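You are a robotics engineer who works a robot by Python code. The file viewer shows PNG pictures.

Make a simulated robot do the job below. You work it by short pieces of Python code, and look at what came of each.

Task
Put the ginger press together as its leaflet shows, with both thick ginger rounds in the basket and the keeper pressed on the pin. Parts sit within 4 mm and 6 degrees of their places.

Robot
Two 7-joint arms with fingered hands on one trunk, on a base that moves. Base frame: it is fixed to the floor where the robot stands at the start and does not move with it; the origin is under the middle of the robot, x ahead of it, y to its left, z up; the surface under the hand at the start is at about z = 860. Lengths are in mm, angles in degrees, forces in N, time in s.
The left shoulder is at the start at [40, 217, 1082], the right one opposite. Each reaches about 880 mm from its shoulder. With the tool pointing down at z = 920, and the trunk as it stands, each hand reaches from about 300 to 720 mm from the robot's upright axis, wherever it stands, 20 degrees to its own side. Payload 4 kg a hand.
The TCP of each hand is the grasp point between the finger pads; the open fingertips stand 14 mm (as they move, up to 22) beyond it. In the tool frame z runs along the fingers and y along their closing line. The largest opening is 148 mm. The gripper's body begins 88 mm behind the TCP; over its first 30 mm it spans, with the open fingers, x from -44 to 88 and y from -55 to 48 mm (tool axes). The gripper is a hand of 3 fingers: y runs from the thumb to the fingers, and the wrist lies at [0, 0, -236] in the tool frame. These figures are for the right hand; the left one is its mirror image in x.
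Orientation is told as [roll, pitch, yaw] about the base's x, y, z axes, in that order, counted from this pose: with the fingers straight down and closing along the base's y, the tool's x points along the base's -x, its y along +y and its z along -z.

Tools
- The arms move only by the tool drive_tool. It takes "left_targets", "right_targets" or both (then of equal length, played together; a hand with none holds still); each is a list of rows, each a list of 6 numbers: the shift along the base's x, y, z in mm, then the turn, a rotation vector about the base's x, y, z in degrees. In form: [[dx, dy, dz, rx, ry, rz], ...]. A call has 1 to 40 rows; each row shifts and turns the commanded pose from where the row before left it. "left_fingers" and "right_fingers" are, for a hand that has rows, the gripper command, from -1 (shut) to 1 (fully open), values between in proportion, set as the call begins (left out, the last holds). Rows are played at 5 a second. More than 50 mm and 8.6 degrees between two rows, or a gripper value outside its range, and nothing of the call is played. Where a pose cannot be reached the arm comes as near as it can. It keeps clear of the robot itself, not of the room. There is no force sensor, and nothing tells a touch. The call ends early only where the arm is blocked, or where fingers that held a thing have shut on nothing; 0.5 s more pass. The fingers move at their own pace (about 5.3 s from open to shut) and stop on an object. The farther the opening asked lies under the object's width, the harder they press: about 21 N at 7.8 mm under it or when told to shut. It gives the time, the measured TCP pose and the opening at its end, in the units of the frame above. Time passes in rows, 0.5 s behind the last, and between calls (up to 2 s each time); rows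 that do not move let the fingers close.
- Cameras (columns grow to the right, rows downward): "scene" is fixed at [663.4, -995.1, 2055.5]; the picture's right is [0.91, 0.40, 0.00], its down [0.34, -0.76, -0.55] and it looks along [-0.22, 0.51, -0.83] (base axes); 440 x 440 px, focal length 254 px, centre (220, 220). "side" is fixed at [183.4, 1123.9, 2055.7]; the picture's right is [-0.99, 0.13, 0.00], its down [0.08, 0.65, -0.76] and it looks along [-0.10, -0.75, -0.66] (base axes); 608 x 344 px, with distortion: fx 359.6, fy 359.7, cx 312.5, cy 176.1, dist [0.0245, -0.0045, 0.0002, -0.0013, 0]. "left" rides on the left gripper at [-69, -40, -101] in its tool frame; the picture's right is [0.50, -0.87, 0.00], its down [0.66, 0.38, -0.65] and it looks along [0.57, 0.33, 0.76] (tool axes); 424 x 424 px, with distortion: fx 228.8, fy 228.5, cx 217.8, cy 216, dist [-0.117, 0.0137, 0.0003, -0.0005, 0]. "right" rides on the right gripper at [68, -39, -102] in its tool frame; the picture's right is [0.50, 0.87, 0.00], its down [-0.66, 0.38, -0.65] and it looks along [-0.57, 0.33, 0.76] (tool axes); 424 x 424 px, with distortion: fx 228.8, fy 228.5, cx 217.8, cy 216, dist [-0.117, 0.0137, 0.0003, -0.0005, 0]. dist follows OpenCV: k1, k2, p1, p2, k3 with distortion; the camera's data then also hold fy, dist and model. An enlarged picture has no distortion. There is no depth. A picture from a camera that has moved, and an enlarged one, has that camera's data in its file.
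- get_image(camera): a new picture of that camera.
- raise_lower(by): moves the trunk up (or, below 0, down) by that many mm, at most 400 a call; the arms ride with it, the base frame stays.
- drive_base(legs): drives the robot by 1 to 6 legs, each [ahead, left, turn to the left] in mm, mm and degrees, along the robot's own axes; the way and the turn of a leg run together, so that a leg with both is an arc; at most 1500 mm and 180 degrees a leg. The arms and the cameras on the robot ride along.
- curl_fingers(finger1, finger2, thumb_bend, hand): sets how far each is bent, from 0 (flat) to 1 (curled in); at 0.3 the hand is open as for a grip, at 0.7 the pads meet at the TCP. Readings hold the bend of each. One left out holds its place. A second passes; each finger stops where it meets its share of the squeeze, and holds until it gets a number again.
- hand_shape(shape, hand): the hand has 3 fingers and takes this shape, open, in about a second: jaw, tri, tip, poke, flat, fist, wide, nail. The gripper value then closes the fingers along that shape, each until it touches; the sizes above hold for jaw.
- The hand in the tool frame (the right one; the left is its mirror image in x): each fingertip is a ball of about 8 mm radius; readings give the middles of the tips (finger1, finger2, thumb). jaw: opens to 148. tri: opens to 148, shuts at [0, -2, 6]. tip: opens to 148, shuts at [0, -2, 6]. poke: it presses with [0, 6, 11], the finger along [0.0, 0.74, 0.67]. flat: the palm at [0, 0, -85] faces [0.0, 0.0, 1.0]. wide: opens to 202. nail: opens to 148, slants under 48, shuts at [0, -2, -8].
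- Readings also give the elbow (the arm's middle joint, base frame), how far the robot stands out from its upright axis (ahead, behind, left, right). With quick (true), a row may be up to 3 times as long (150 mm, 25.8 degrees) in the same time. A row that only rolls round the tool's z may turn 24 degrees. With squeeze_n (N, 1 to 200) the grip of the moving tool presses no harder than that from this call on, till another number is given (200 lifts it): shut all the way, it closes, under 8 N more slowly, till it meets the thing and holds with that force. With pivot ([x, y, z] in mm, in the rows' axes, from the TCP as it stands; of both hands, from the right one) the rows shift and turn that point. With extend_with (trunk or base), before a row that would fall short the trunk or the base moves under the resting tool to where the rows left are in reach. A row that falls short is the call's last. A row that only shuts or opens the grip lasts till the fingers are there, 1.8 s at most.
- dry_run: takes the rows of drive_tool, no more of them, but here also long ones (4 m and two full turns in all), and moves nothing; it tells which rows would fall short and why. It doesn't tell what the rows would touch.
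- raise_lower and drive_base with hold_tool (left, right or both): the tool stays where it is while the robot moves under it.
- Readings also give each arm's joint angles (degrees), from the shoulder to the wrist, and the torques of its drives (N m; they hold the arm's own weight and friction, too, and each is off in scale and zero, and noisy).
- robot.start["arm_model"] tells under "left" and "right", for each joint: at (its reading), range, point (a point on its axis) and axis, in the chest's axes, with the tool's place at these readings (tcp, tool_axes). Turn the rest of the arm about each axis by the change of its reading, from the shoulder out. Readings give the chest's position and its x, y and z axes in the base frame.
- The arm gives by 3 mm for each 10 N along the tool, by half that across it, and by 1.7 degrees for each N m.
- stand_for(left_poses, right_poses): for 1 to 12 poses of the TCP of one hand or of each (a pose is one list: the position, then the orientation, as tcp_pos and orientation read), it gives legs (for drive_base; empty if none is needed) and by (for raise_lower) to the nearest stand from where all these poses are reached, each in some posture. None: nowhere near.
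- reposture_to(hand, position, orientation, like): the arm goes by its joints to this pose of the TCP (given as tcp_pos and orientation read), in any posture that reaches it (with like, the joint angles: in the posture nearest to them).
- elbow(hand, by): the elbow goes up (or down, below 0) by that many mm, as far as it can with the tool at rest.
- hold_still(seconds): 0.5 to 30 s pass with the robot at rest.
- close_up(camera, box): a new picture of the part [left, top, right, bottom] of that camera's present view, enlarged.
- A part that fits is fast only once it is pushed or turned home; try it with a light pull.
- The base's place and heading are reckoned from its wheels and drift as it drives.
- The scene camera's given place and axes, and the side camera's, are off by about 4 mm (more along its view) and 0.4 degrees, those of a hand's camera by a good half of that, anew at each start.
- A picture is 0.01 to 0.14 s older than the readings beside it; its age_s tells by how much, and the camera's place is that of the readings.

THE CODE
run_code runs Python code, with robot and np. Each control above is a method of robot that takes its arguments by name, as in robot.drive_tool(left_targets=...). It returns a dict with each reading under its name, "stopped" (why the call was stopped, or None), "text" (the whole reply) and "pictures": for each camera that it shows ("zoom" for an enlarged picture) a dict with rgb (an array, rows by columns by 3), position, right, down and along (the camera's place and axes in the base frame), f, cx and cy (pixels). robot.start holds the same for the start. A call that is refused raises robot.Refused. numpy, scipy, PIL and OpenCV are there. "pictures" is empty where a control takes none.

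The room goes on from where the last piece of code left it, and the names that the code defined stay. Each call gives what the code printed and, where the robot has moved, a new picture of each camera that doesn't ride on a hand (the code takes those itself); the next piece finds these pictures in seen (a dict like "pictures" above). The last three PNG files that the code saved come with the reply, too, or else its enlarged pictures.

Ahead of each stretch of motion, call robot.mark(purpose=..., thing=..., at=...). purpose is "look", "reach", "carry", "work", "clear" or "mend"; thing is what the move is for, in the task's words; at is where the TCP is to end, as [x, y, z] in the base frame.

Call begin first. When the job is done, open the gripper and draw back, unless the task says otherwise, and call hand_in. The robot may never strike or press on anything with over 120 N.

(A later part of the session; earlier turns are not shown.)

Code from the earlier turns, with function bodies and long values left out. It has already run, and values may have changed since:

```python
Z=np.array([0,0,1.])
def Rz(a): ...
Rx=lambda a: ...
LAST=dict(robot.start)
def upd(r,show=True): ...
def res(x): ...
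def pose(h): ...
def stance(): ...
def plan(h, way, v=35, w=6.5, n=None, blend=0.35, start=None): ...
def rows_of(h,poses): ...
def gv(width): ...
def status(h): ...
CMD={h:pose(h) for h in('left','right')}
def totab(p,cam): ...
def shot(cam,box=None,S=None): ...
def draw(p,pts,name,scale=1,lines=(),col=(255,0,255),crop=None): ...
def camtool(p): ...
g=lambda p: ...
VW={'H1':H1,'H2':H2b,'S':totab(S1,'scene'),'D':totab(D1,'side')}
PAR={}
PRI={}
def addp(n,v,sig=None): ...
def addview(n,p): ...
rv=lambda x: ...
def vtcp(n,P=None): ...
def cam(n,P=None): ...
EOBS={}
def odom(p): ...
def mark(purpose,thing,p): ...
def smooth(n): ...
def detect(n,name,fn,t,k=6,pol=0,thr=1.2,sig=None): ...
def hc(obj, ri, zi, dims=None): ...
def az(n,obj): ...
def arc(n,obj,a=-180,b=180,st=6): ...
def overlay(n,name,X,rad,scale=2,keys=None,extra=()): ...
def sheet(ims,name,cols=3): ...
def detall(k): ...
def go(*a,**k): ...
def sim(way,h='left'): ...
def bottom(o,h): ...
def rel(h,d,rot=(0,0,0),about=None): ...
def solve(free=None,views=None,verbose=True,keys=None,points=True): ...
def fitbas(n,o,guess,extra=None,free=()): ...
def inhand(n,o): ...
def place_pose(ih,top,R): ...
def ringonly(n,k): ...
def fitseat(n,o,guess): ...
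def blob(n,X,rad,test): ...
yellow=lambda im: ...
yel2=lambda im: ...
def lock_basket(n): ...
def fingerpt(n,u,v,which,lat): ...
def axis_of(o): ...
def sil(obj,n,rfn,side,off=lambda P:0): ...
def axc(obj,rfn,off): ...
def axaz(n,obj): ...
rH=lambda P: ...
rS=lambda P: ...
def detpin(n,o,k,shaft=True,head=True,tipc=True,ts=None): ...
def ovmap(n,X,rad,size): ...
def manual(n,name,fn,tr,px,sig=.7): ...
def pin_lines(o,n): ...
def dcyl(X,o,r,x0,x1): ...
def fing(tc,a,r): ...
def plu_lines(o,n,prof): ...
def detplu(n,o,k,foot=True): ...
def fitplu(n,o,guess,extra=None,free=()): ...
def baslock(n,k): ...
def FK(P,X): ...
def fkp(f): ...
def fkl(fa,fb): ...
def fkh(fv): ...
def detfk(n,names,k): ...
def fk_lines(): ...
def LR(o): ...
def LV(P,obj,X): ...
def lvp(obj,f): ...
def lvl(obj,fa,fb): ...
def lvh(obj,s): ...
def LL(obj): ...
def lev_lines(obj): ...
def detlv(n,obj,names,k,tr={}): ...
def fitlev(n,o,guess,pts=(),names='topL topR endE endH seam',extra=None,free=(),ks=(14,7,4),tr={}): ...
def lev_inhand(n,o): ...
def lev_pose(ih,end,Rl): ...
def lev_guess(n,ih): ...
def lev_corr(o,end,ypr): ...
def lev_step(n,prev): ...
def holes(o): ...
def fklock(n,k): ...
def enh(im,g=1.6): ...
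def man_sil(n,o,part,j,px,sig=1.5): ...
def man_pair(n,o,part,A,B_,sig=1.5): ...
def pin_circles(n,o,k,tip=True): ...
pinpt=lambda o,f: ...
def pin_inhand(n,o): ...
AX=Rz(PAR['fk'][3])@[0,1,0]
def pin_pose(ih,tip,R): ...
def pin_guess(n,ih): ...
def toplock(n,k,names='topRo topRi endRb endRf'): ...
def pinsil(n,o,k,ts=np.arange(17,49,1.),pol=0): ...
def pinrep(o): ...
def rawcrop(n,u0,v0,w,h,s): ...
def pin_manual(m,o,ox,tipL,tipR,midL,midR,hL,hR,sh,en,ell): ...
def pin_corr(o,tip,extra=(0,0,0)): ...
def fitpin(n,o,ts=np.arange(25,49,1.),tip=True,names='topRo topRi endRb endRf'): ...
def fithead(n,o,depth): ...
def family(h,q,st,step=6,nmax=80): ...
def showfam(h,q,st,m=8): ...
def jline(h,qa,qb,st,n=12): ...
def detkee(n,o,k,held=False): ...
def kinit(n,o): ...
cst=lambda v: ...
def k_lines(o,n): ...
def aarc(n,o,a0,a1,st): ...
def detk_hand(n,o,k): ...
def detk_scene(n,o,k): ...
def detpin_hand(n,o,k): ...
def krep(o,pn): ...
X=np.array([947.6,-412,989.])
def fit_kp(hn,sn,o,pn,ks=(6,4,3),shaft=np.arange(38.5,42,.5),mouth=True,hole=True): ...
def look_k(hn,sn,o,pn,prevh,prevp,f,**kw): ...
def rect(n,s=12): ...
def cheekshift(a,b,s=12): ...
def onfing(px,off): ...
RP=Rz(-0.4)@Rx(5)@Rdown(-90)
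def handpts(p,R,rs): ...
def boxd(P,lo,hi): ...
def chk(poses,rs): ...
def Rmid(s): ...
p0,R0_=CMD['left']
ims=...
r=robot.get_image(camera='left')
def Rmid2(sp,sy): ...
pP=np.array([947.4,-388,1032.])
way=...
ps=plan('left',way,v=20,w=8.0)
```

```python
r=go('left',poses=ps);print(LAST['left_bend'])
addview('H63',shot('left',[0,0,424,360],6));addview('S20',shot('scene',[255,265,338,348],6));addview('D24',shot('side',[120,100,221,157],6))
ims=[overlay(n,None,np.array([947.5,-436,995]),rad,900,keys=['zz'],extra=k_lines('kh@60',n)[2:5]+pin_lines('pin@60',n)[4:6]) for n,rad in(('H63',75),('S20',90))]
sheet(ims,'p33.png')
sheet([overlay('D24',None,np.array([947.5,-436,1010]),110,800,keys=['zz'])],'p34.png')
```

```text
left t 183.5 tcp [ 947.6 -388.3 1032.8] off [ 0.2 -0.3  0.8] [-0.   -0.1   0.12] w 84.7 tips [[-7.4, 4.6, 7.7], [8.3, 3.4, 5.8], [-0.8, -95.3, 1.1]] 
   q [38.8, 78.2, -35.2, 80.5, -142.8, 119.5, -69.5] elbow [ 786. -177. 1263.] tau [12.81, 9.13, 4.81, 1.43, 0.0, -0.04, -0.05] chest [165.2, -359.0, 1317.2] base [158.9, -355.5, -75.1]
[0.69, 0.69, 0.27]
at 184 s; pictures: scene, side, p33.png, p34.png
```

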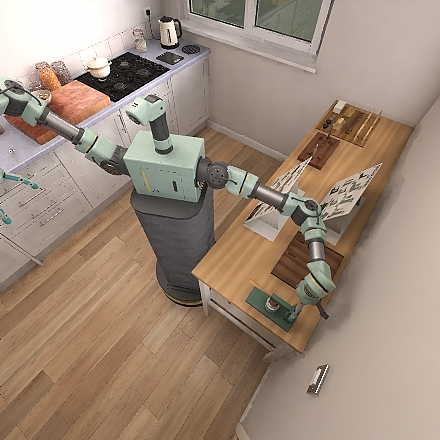

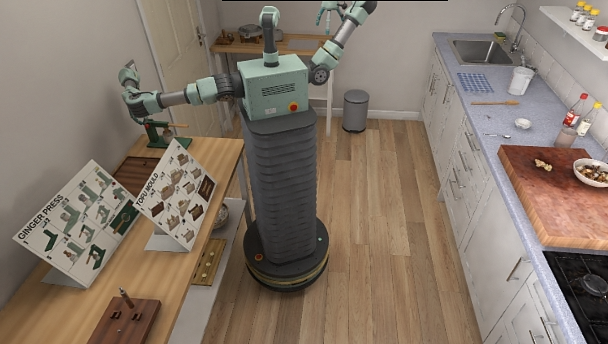

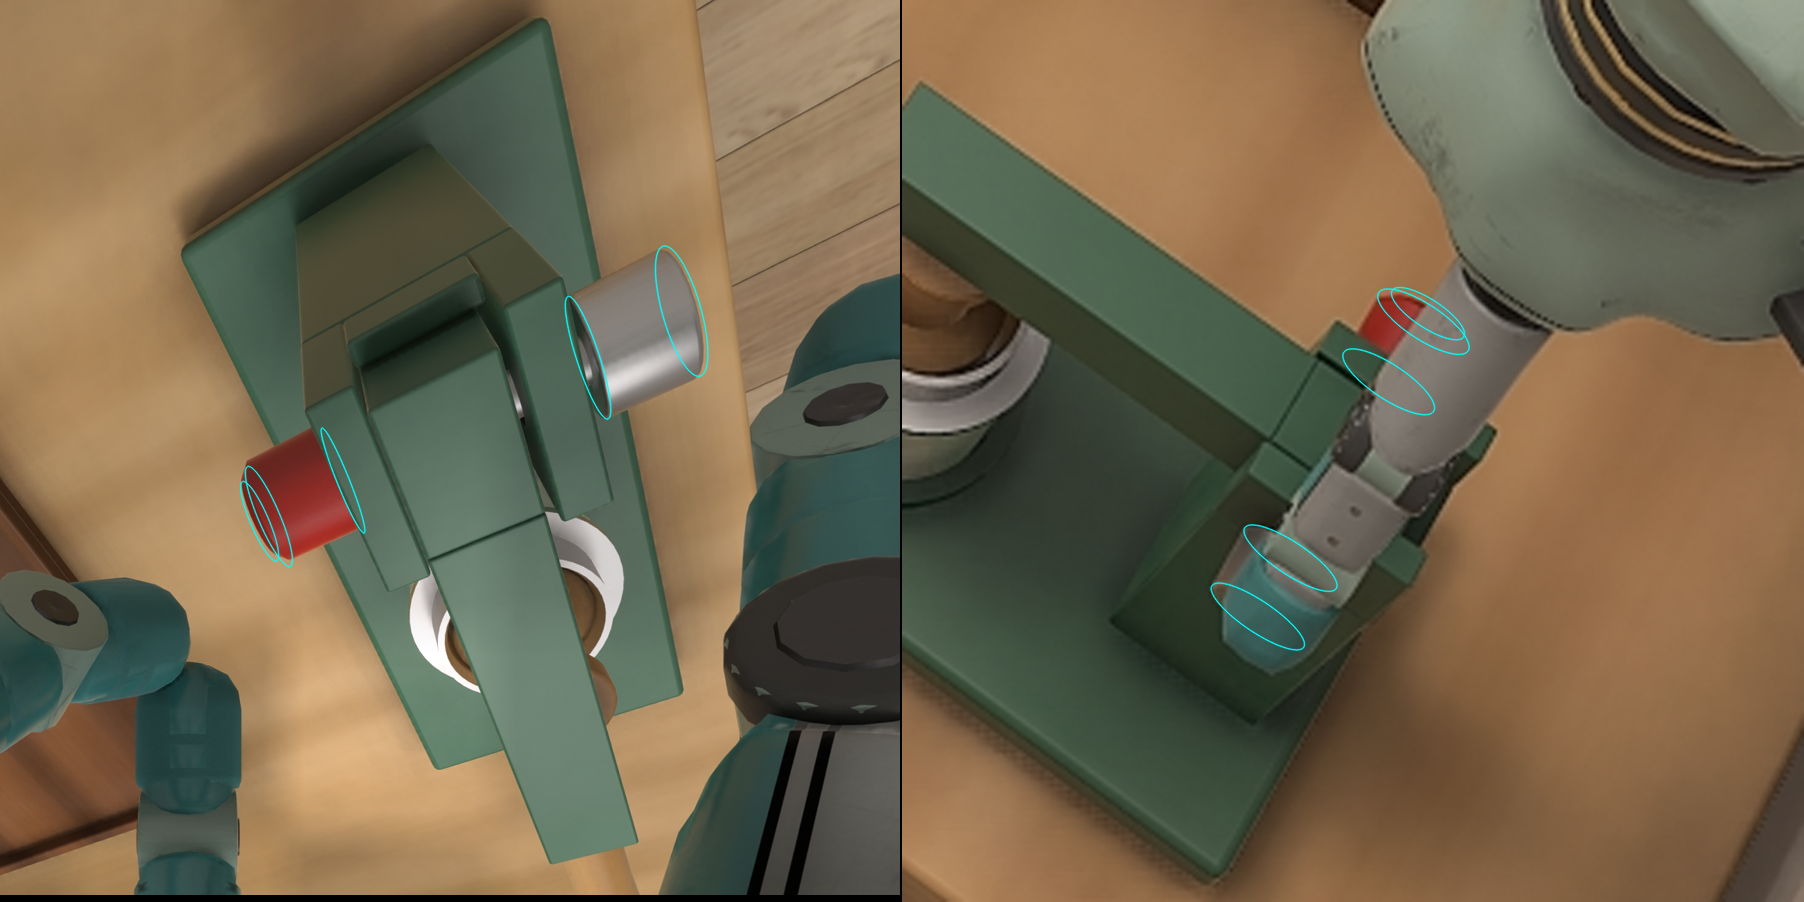

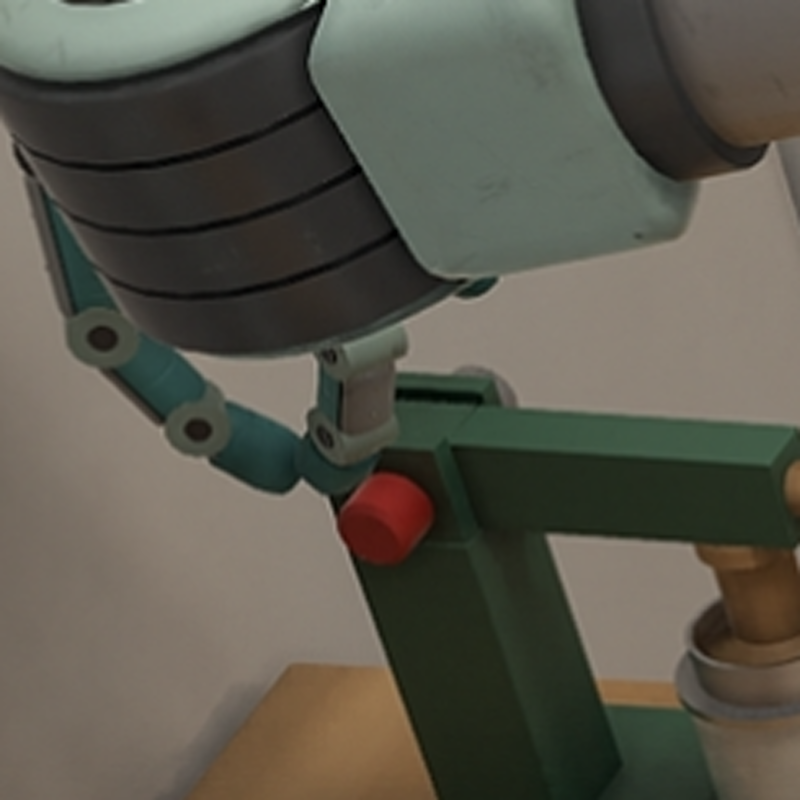

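```python
def fit_top(hn,o,pn,ks=(8,4,3),dn=None,fkn='topLo topRo topLi topRi endLb endLf endRb endRf',ver='verLob verRob'):
    for k in ks:
        detfk(hn,fkn+' '+ver,k)
        for sd in(1,-1):
            detect(hn,f'pin_h{sd}',sil(pn,hn,rH,sd),np.arange(-11,-1,.7),k,thr=.8)
            detect(hn,f'kh_s{sd}',sil(o,hn,cst(9.9),sd),np.arange(-12,-2,.7),k,thr=.8)
        detect(hn,'pin_hb',axc(pn,rH,lambda P:-P['pin_d'][1]),aarc(hn,pn,-70,71,5),k)
        detect(hn,'pin_hf',axc(pn,rH,cst(0.)),aarc(hn,pn,-70,71,5),k)
        detect(hn,'kh_ch',axc(o,cst(9.98),cst(-1.)),aarc(hn,o,-70,71,5),min(k,5),thr=.4)
        detect(hn,'kh_face',axc(o,cst(7.98),cst(1.02)),aarc(hn,o,-60,61,5),min(k,5),thr=.6)
        if dn:
            detect(dn,'kh_ch',axc(o,cst(9.98),cst(-1.)),aarc(dn,o,100,261,8),3,thr=.6);detect(dn,'kh_m',axc(o,cst(9.98),cst(-15.96)),aarc(dn,o,-80,81,8),3,thr=.6)
        solve(free=['v_'+hn,o,pn],views=[hn]+([dn] if dn else []),verbose=(k==ks[-1]))
    krep(o,pn);print('span',round((PAR[o][:3]-PAR[pn][:3])@AX+1.02+PAR['pin_d'][1],2))
PRI['v_H63']=(np.zeros(6),np.array([1.2,1.2,1.2,.25,.25,.25]))
addp('kh@63',PAR['kh@60']-[0,0,.9,0,0],[.6,3,.6,2,2]);addp('pin@63',PAR['pin@60'].copy(),[.3,3,.3,.5,.5])
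fit_top('H63','kh@63','pin@63')
sheet([overlay('H63',None,np.array([947.5,-439,992]),50,1000),overlay('H63',None,np.array([947.5,-410,989]),20,800,keys=['zz'],extra=k_lines('kh@63','H63')[:5])],'p35.png')
```

```text
cost 193.1 310
v_H63 [ 0.03 -0.19  0.19 -0.6   0.37  0.44] +- [0.07 0.05 0.1  0.08 0.09 0.06]
kh@63 [ 948.03 -402.38  988.42   89.92   -0.72] +- [0.13 0.1  0.28 0.33 0.54]
pin@63 [ 947.34 -459.76  988.43   90.08    1.01] +- [0.1  0.07 0.19 0.22 0.31]
mouth [ 948.01 -418.34  988.62] tip [ 947.27 -407.42  989.35] mouth-tip (fork axes) [  0.89 -10.91  -0.73] mouth-HOUT [ 0.19  0.76 -0.4 ] shoulder-HIN [ 0.06 -3.4  -0.6 ]
span 72.14
at 184 s; pictures: p35.png
```

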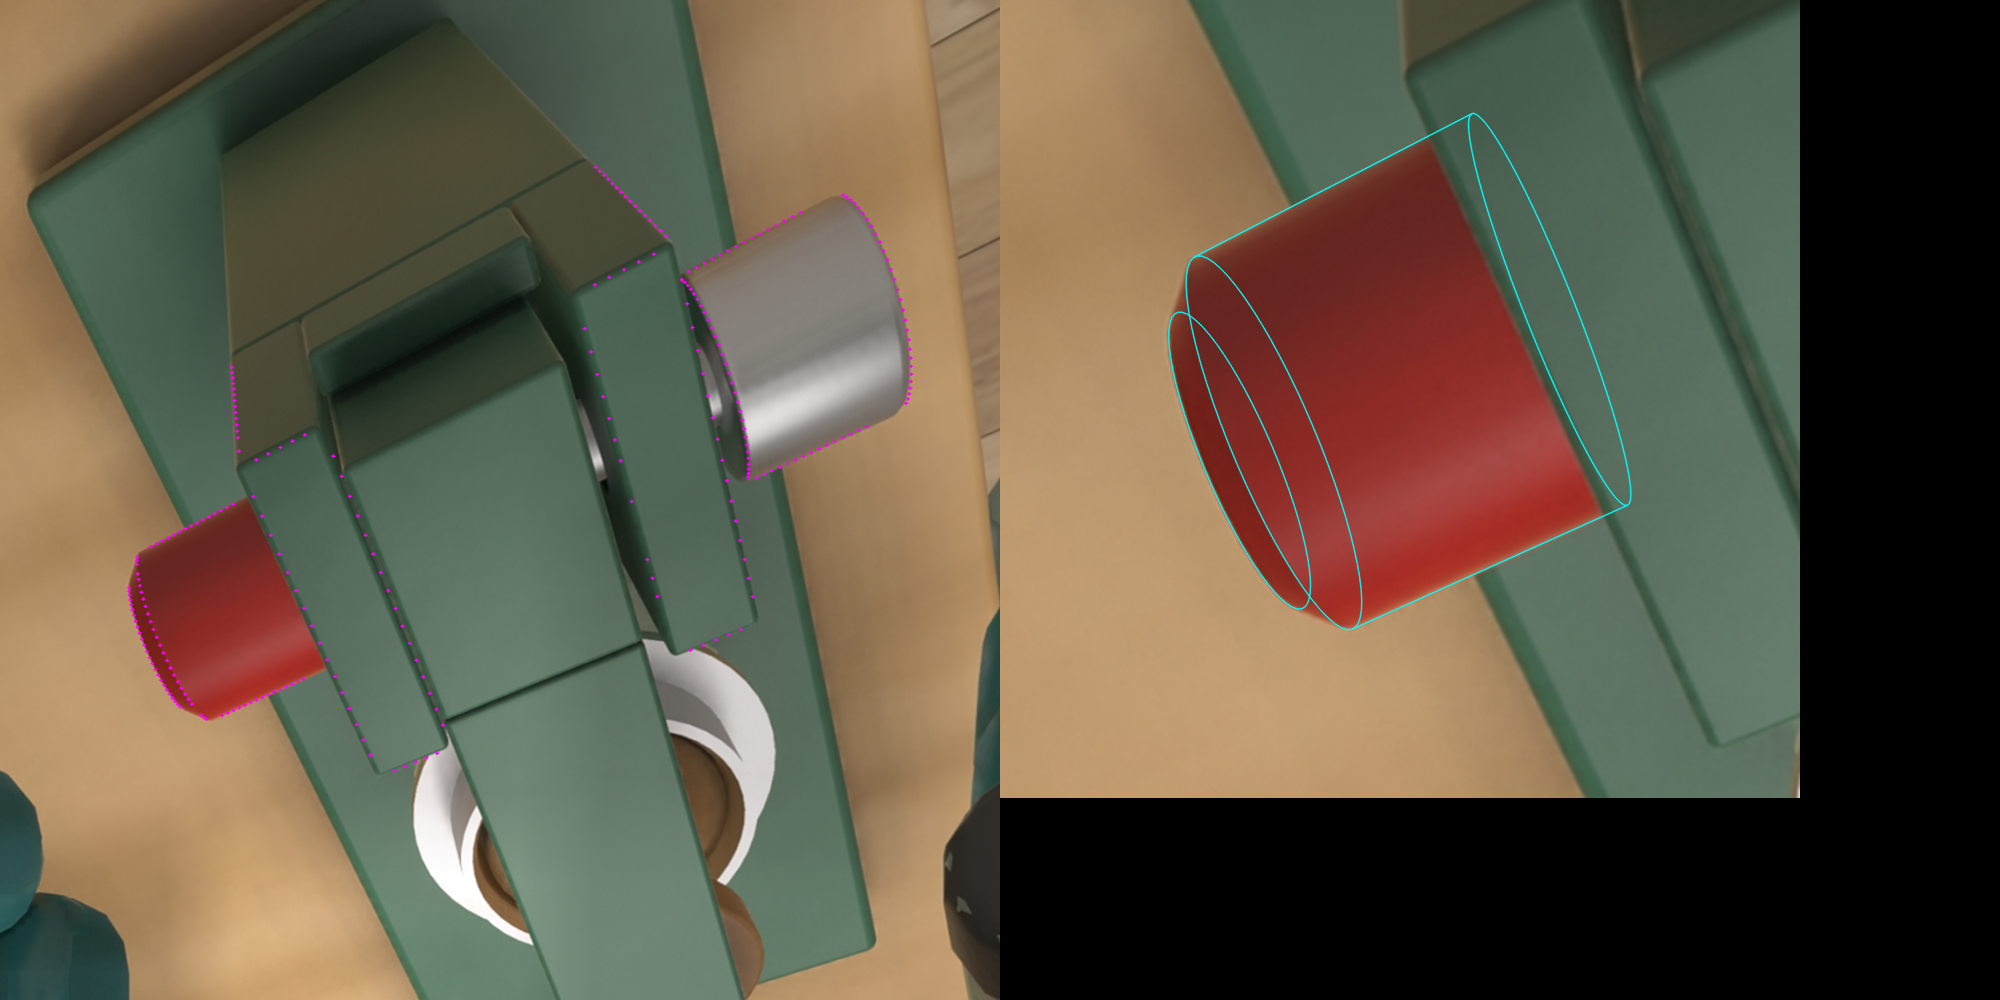

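```python
pQ=np.array([947.9,-395.5,993.7])
mark('reach','keeper and pin head',pQ)
r=go('left',way=[(np.array([947.9,-393.3,1010.]),RP),(pQ,RP)],n=7)
addview('H64',shot('left',[40,60,400,330],6));addview('S21',shot('scene',[255,265,338,348],6));addview('D25',shot('side',[120,100,221,157],6))
PRI['v_H64']=(np.zeros(6),np.array([1.2,1.2,1.2,.25,.25,.25]));PAR['v_H64']=PAR['v_H63'].copy()
def tipcirc(n,hn):
    t,R=vtcp(hn);out=[];c=cam(n)
    for x in VW[hn]['tips']:
        P=t+R@np.array(x);w=P-c['position'];w/=np.linalg.norm(w);a=np.cross(w,Z);a/=np.linalg.norm(a);b=np.cross(w,a);T_=np.radians(np.arange(0,361,10))[:,None];out.append(P+8*(a*np.cos(T_)+b*np.sin(T_)))
    return out
def show3(hn,sn,dn,o,pn,f):
    ex=lambda n:k_lines(o,n)[2:5]+pin_lines(pn,n)[4:6]+tipcirc(n,hn)
    sheet([overlay(hn,None,np.array([947.5,-440,990]),62,1000,keys=['zz'],extra=ex(hn)),overlay(dn,None,np.array([947.5,-410,990]),50,800,keys=['zz'],extra=ex(dn))],f)
show3('H64','S21','D25','kh@63','pin@63','p36.png')
sheet([overlay('S21',None,np.array([947.5,-440,990]),70,800,keys=['zz'])],'p37.png')
```

```text
left t 185.5 tcp [ 947.7 -396.4  992.7] off [-0.2 -0.9 -1. ] [-0.1  -0.2   0.12] w 88.0 tips [[-7.4, 4.6, 7.7], [8.3, 3.4, 5.8], [0.3, -98.2, -2.3]] 
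   q [35.5, 75.1, -34.9, 77.9, -142.1, 113.7, -66.9] elbow [ 787. -185. 1243.] tau [12.64, 9.44, 4.46, 1.51, 0.08, 0.02, 0.06] chest [165.1, -359.0, 1317.2] base [158.9, -355.5, -75.1]
at 186 s; pictures: scene, side, p36.png, p37.png
```

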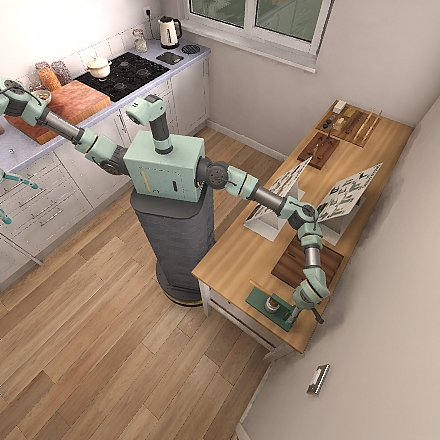

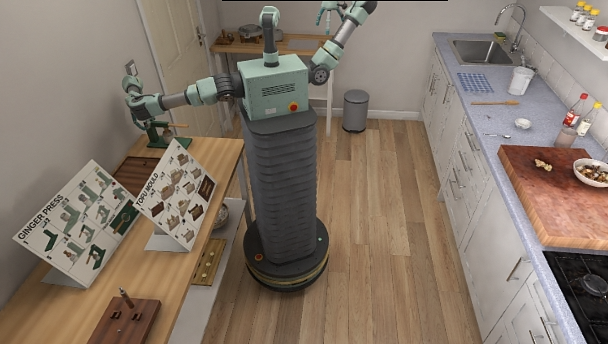

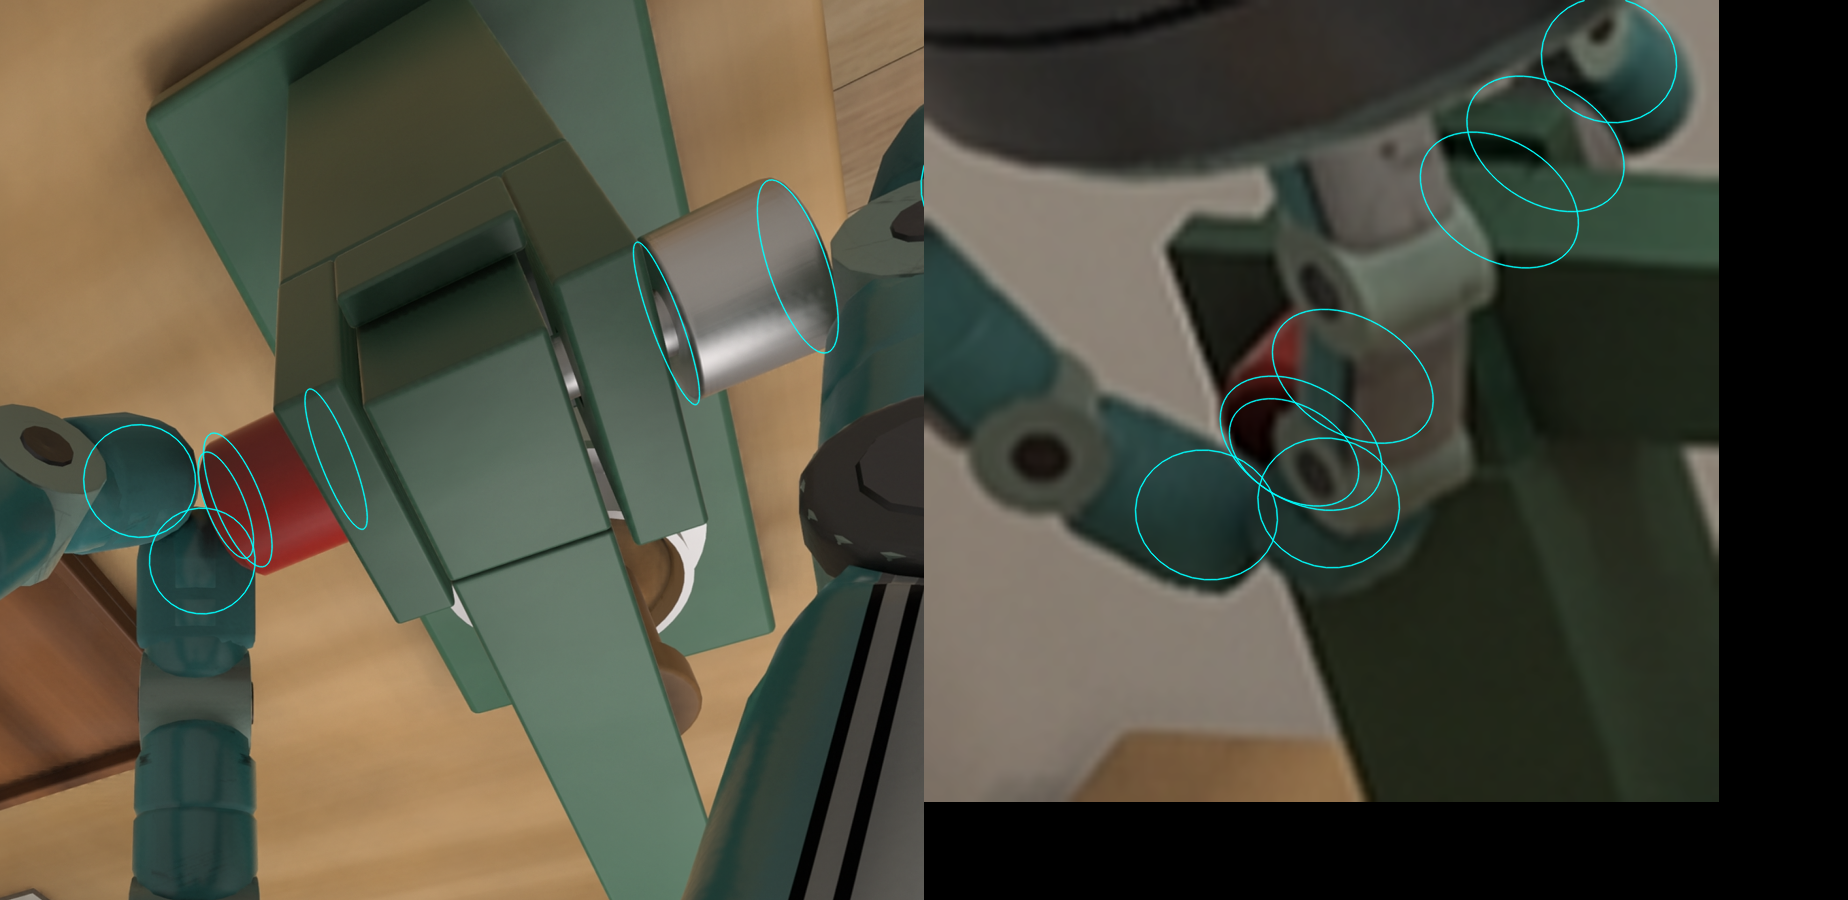

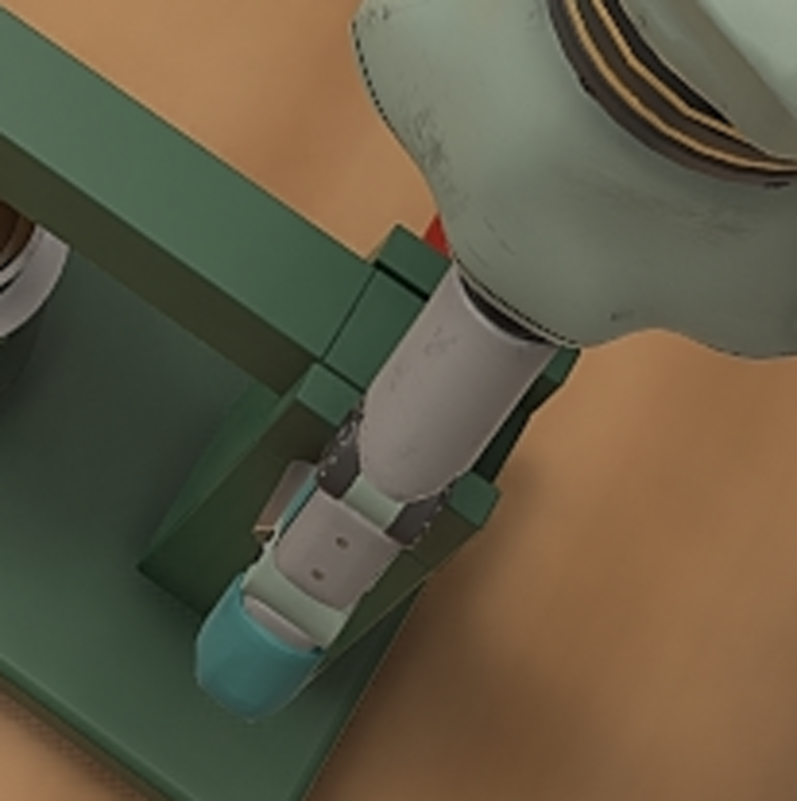

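```python
addp('kh@64',PAR['kh@63'].copy(),[.5,2,.5,2,2]);addp('pin@64',PAR['pin@63'].copy(),[.3,2,.3,.5,.5])
fit_top('H64','kh@64','pin@64',ks=(10,5,3))
def tiprep(hn,o,pn):
    t,R=vtcp(hn);face=PAR[o][:3]+1.02*axis_of(PAR[o])[0];hd=PAR[pn][:3]-PAR['pin_d'][1]*axis_of(PAR[pn])[0]
    P=t+np.array(VW[hn]['tips'])@R.T;print('pair - keeper face',(P[:2]-face).round(1).tolist(),'thumb - head',(P[2]-hd).round(1))
tiprep('H64','kh@64','pin@64')
sheet([overlay('H64',None,np.array([947.5,-439,992]),55,1000),overlay('H64',None,np.array([947.5,-400,989]),24,800,keys=['zz'])],'p38.png')
```

```text
cost 183.0 250
v_H64 [ 0.5  -0.07  0.38 -0.27  1.24 -0.32] +- [0.05 0.01 0.06 0.06 0.06 0.05]
kh@64 [ 948.78 -401.61  988.04   85.22    0.91] +- [0.21 0.17 0.28 0.45 0.66]
pin@64 [ 947.33 -459.78  988.08   89.41    1.16] +- [0.09 0.07 0.13 0.23 0.33]
mouth [ 947.45 -417.51  987.78] tip [ 947.88 -407.44  989.14] mouth-tip (fork axes) [ -0.3  -10.07  -1.36] mouth-HOUT [-0.39  1.58 -1.24] shoulder-HIN [ 0.05 -3.41 -0.94]
span 72.93
pair - keeper face [[7.1, 9.6, -2.5], [-8.5, 8.4, -0.4]] thumb - head [  0.  -20.7  -0.4]
at 186 s; pictures: p38.png
```

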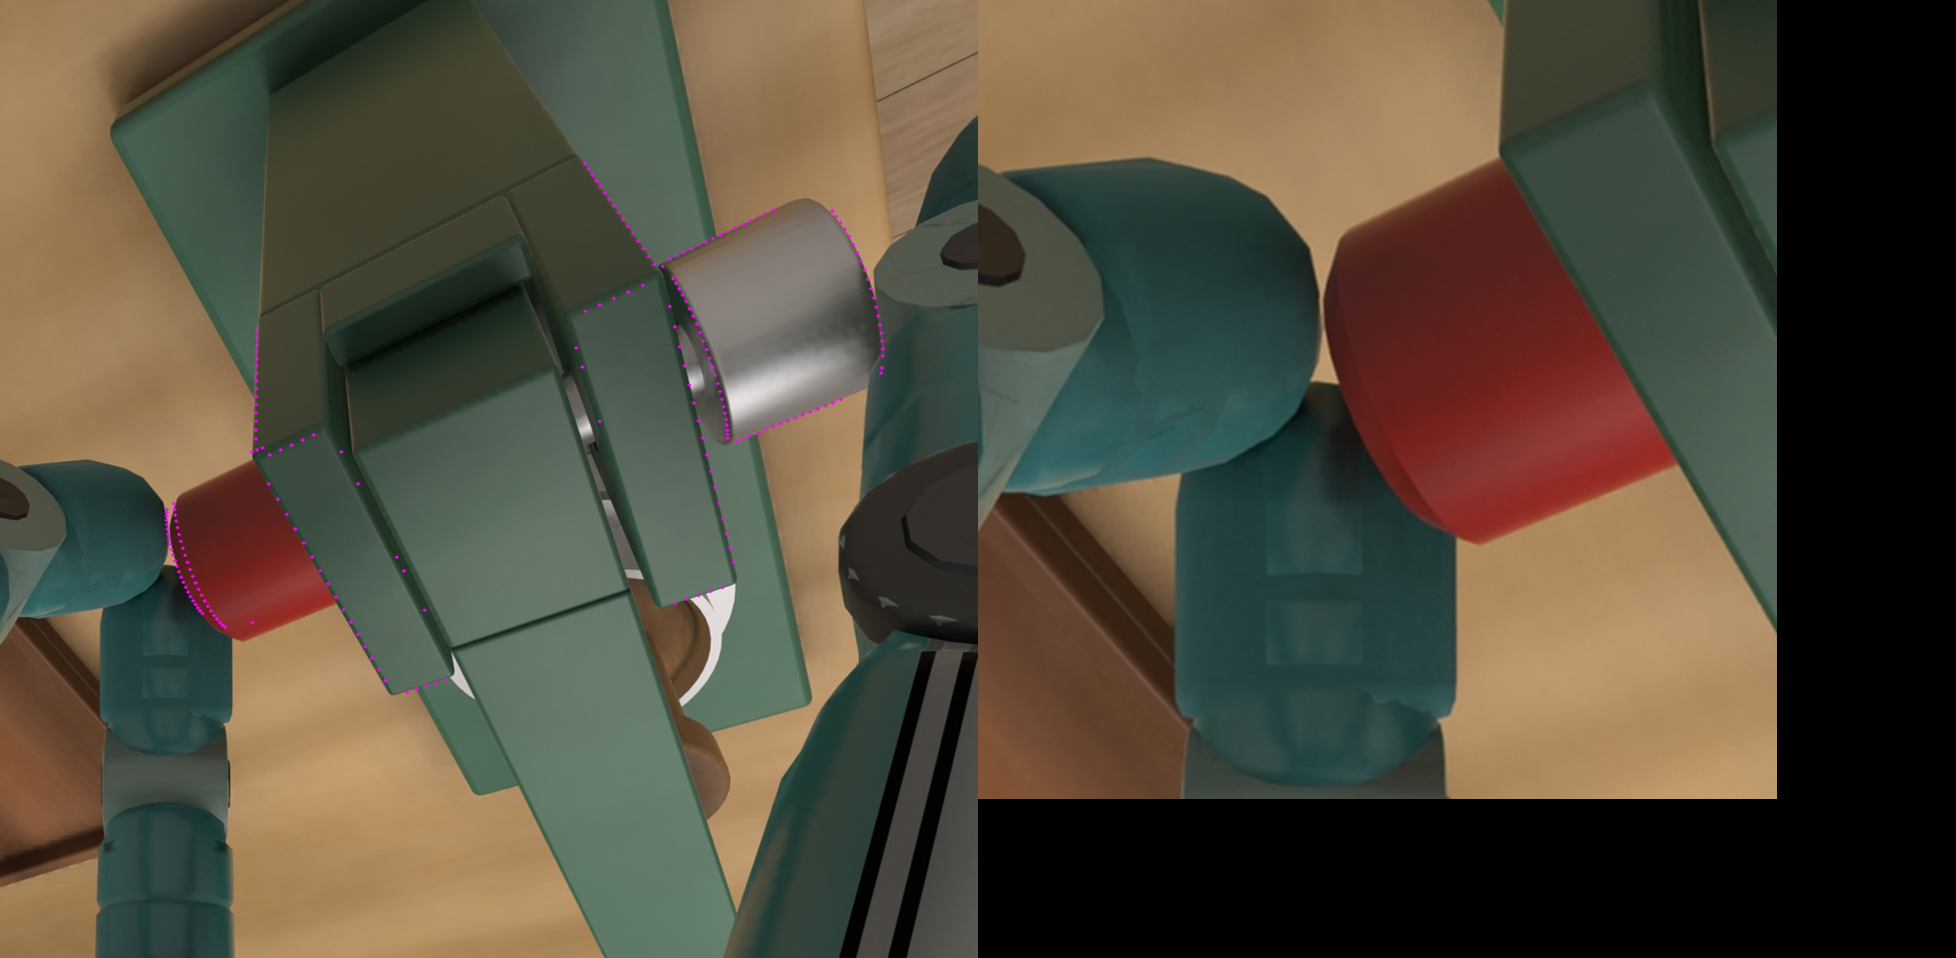

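```python
tg=rel('left',-AX*3.0+[0,0,.7])
mark('work','keeper',tg[0])
r=go('left',way=[tg],n=2)
r=upd(robot.curl_fingers(thumb_bend=0.43,hand='left'),False);status('left');print(LAST['left_bend'],r['stopped']);print([l for l in r['text'].splitlines() if l.split(':')[0] not in robot.start])
addview('H65',shot('left',[40,60,400,330],6));addview('S22',shot('scene',[255,265,338,348],6));addview('D26',shot('side',[120,100,221,157],6))
PRI['v_H65']=(np.zeros(6),np.array([1.2,1.2,1.2,.25,.25,.25]));PAR['v_H65']=PAR['v_H64'].copy()
show3('H65','S22','D26','kh@63','pin@63','p39.png')
sheet([overlay('H65',None,np.array([947.5,-439,992]),55,1000,keys=['zz']),overlay('S22',None,np.array([947.5,-440,990]),70,800,keys=['zz'],extra=fk_lines())],'p40.png')
```

```text
left t 186.4 tcp [ 947.7 -398.8  991.8] off [-0.1 -0.3 -2.6] [-0.1  -0.2   0.12] w 84.4 tips [[-7.4, 4.6, 7.7], [8.3, 3.4, 5.8], [0.2, -94.0, -0.7]] 
   q [36.2, 74.7, -35.3, 77.9, -142.6, 114.3, -66.9] elbow [ 785. -187. 1240.] tau [13.58, 8.99, 4.92, 1.34, 0.1, 0.08, 0.0] chest [165.2, -359.0, 1317.2] base [158.9, -355.5, -75.1]
left t 187.8 tcp [ 947.  -403.1  994.4] off [-0.8 -4.6 -0. ] [-0.1   0.   -0.08] w 68.0 tips [[-7.2, 7.8, 7.1], [6.6, 8.3, 6.7], [-0.7, -75.6, 4.0]] 
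   q [36.5, 74.6, -35.4, 78.0, -142.8, 114.4, -67.0] elbow [ 786. -189. 1239.] tau [10.74, 11.69, 3.55, 0.04, -0.42, 1.06, -0.06] chest [165.0, -360.3, 1317.0] base [158.9, -355.6, -75.1]
[0.68, 0.68, 0.39] None
[]
at 188 s; pictures: scene, side, p39.png, p40.png
```

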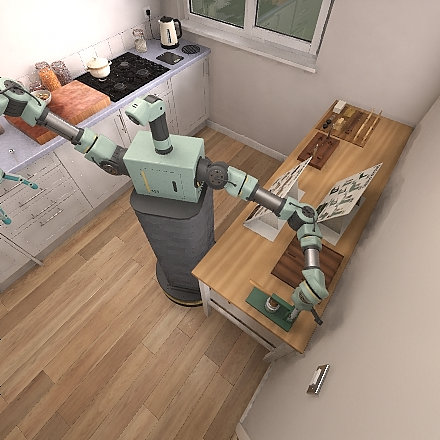

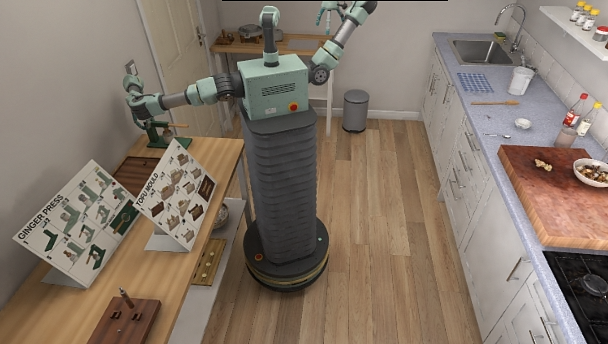

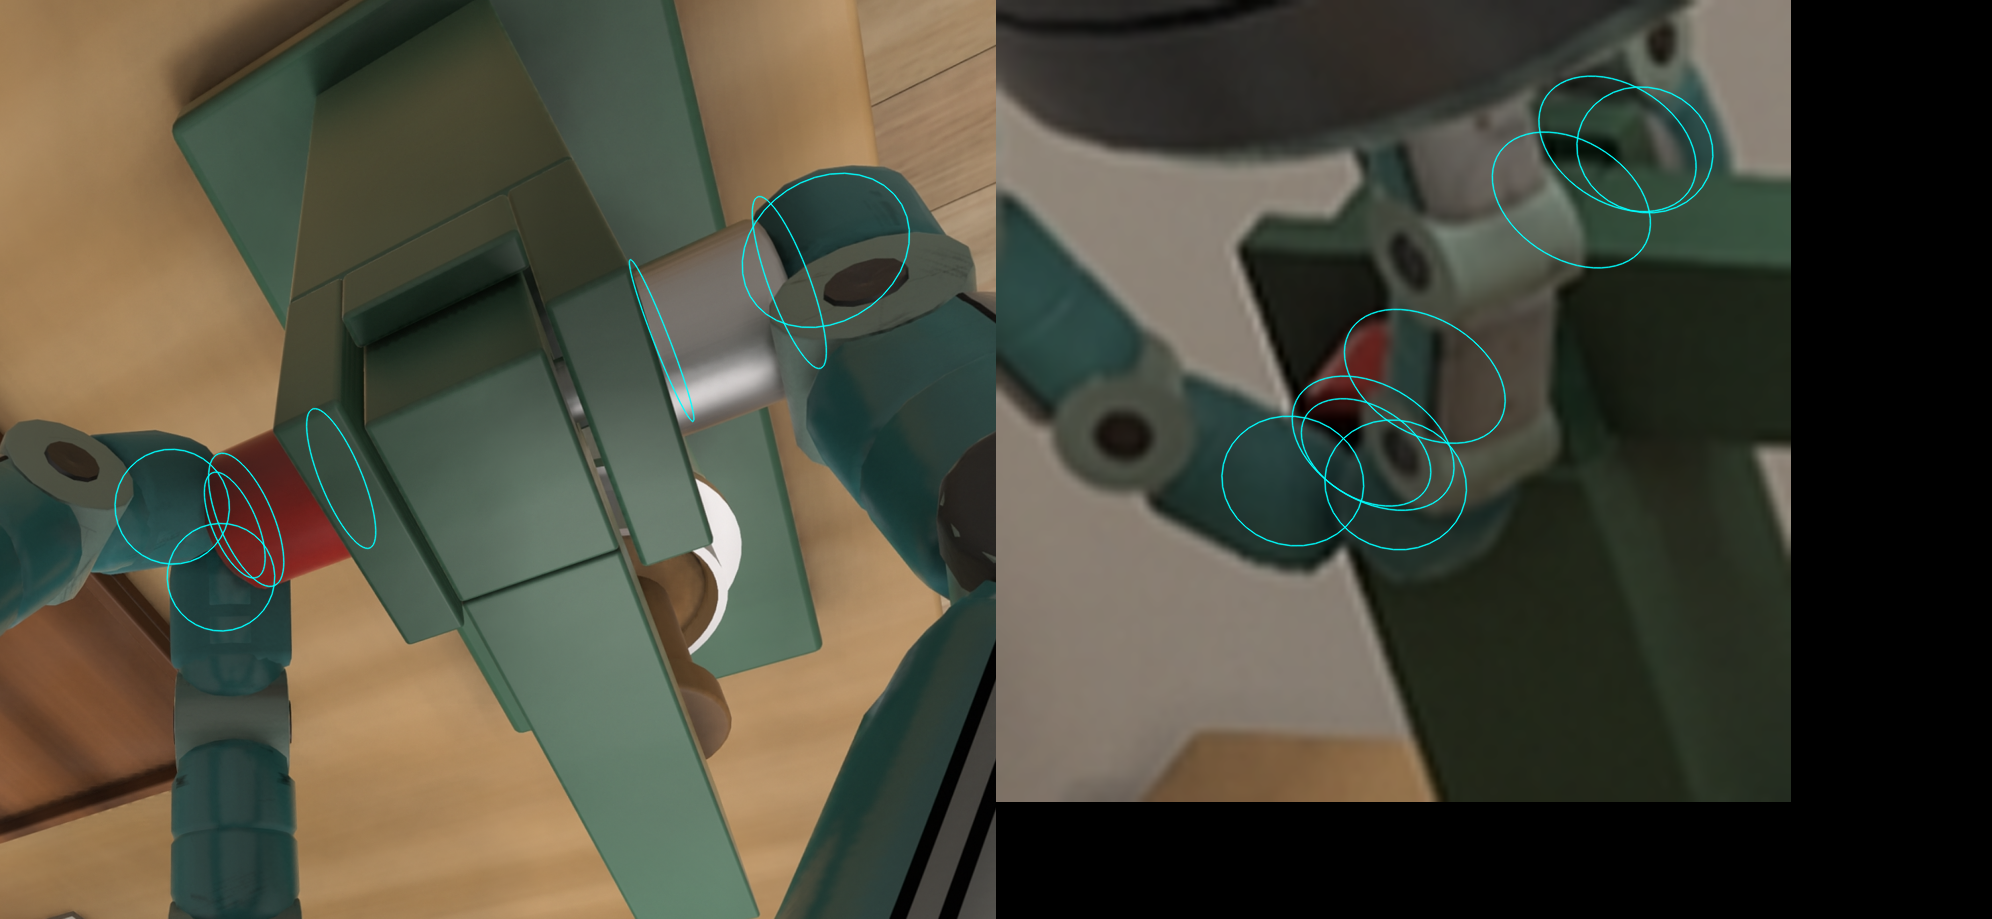

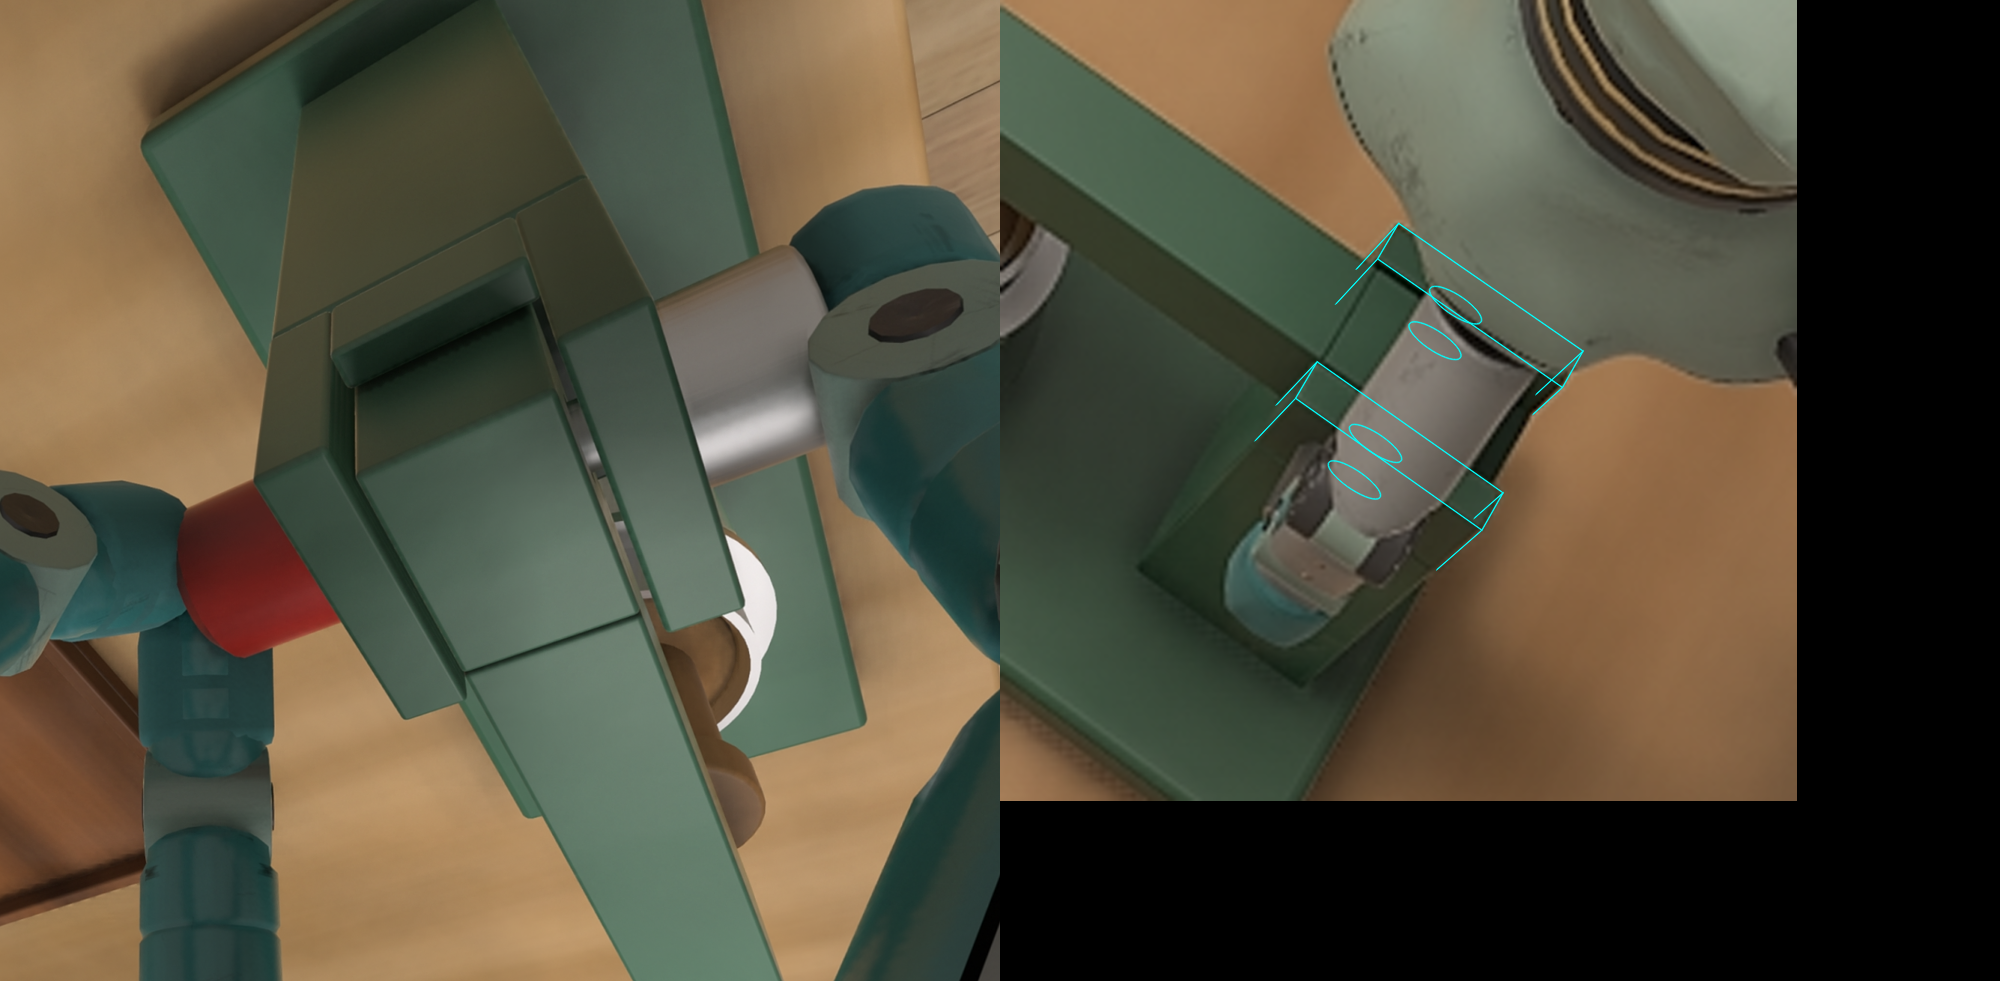

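```python
def fit_top(hn,o,pn,ks=(8,4,3),fkn='topLo topRo endLb endLf endRb endRf verLob verRob',hb=(-70,71),hf=True,face=True,ch=(-70,71),hs=np.arange(-11,-3,.7),ksil=np.arange(-10,-2,.7)):
    for key in [k for k in EOBS if k[0]==hn]: EOBS.pop(key)
    for k in ks:
        detfk(hn,fkn,k);solve(free=['v_'+hn],views=[hn],keys=['fk'],verbose=False)
    for k in ks:
        for sd in(1,-1):
            detect(hn,f'pin_h{sd}',sil(pn,hn,rH,sd),hs,k,thr=.8)
            detect(hn,f'kh_s{sd}',sil(o,hn,cst(9.9),sd),ksil,k,thr=.8)
        detect(hn,'pin_hb',axc(pn,rH,lambda P:-P['pin_d'][1]),aarc(hn,pn,*hb,4),k)
        if hf: detect(hn,'pin_hf',axc(pn,rH,cst(0.)),aarc(hn,pn,-70,71,5),k)
        detect(hn,'kh_ch',axc(o,cst(9.98),cst(-1.)),aarc(hn,o,*ch,5),min(k,6),thr=.4)
        if face: detect(hn,'kh_face',axc(o,cst(7.98),cst(1.02)),aarc(hn,o,-60,61,5),min(k,5),thr=.6)
        solve(free=['v_'+hn,o,pn],views=[hn],verbose=(k==ks[-1]))
    krep(o,pn);print('span',round((PAR[o][:3]-PAR[pn][:3])@AX+1.02+PAR['pin_d'][1],2))
addview('H65b',shot('left',[40,60,400,330],6));PRI['v_H65b']=(np.zeros(6),np.array([1.2,1.2,1.2,.25,.25,.25]));PAR['v_H65b']=PAR['v_H64'].copy()
addp('kh@65',PAR['kh@63'].copy(),[.7,3,.5,2,2]);addp('pin@65',PAR['pin@63']+[0,3.3,0,0,0],[.4,3,.3,1,1])
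fit_top('H65b','kh@65','pin@65',ks=(14,8,4,3),hb=(30,85),hf=False,face=False)
n='H65b'
sheet([overlay(n,None,np.array([947.5,-439,992]),55,1000,extra=k_lines('kh@65',n)[:5]+pin_lines('pin@65',n)[2:6]),overlay(n,None,np.array([947.5,-405,989]),24,800,keys=['zz'])],'p41.png')
```

```text
cost 76.4 170
v_H65b [ 0.74  0.56  0.21 -0.19  0.87 -0.02] +- [0.05 0.02 0.06 0.1  0.07 0.07]
kh@65 [ 948.82 -402.72  988.99   90.69   -3.13] +- [0.12 0.14 0.19 0.58 0.99]
pin@65 [ 947.22 -457.24  989.05   88.02    0.53] +- [0.11 0.08 0.15 0.42 0.48]
mouth [ 949.01 -418.66  989.86] tip [ 949.03 -404.92  989.54] mouth-tip (fork axes) [  0.17 -13.73   0.32] mouth-HOUT [1.19 0.46 0.83] shoulder-HIN [-0.09 -0.88  0.02]
span 69.28
at 188 s; pictures: p41.png
```

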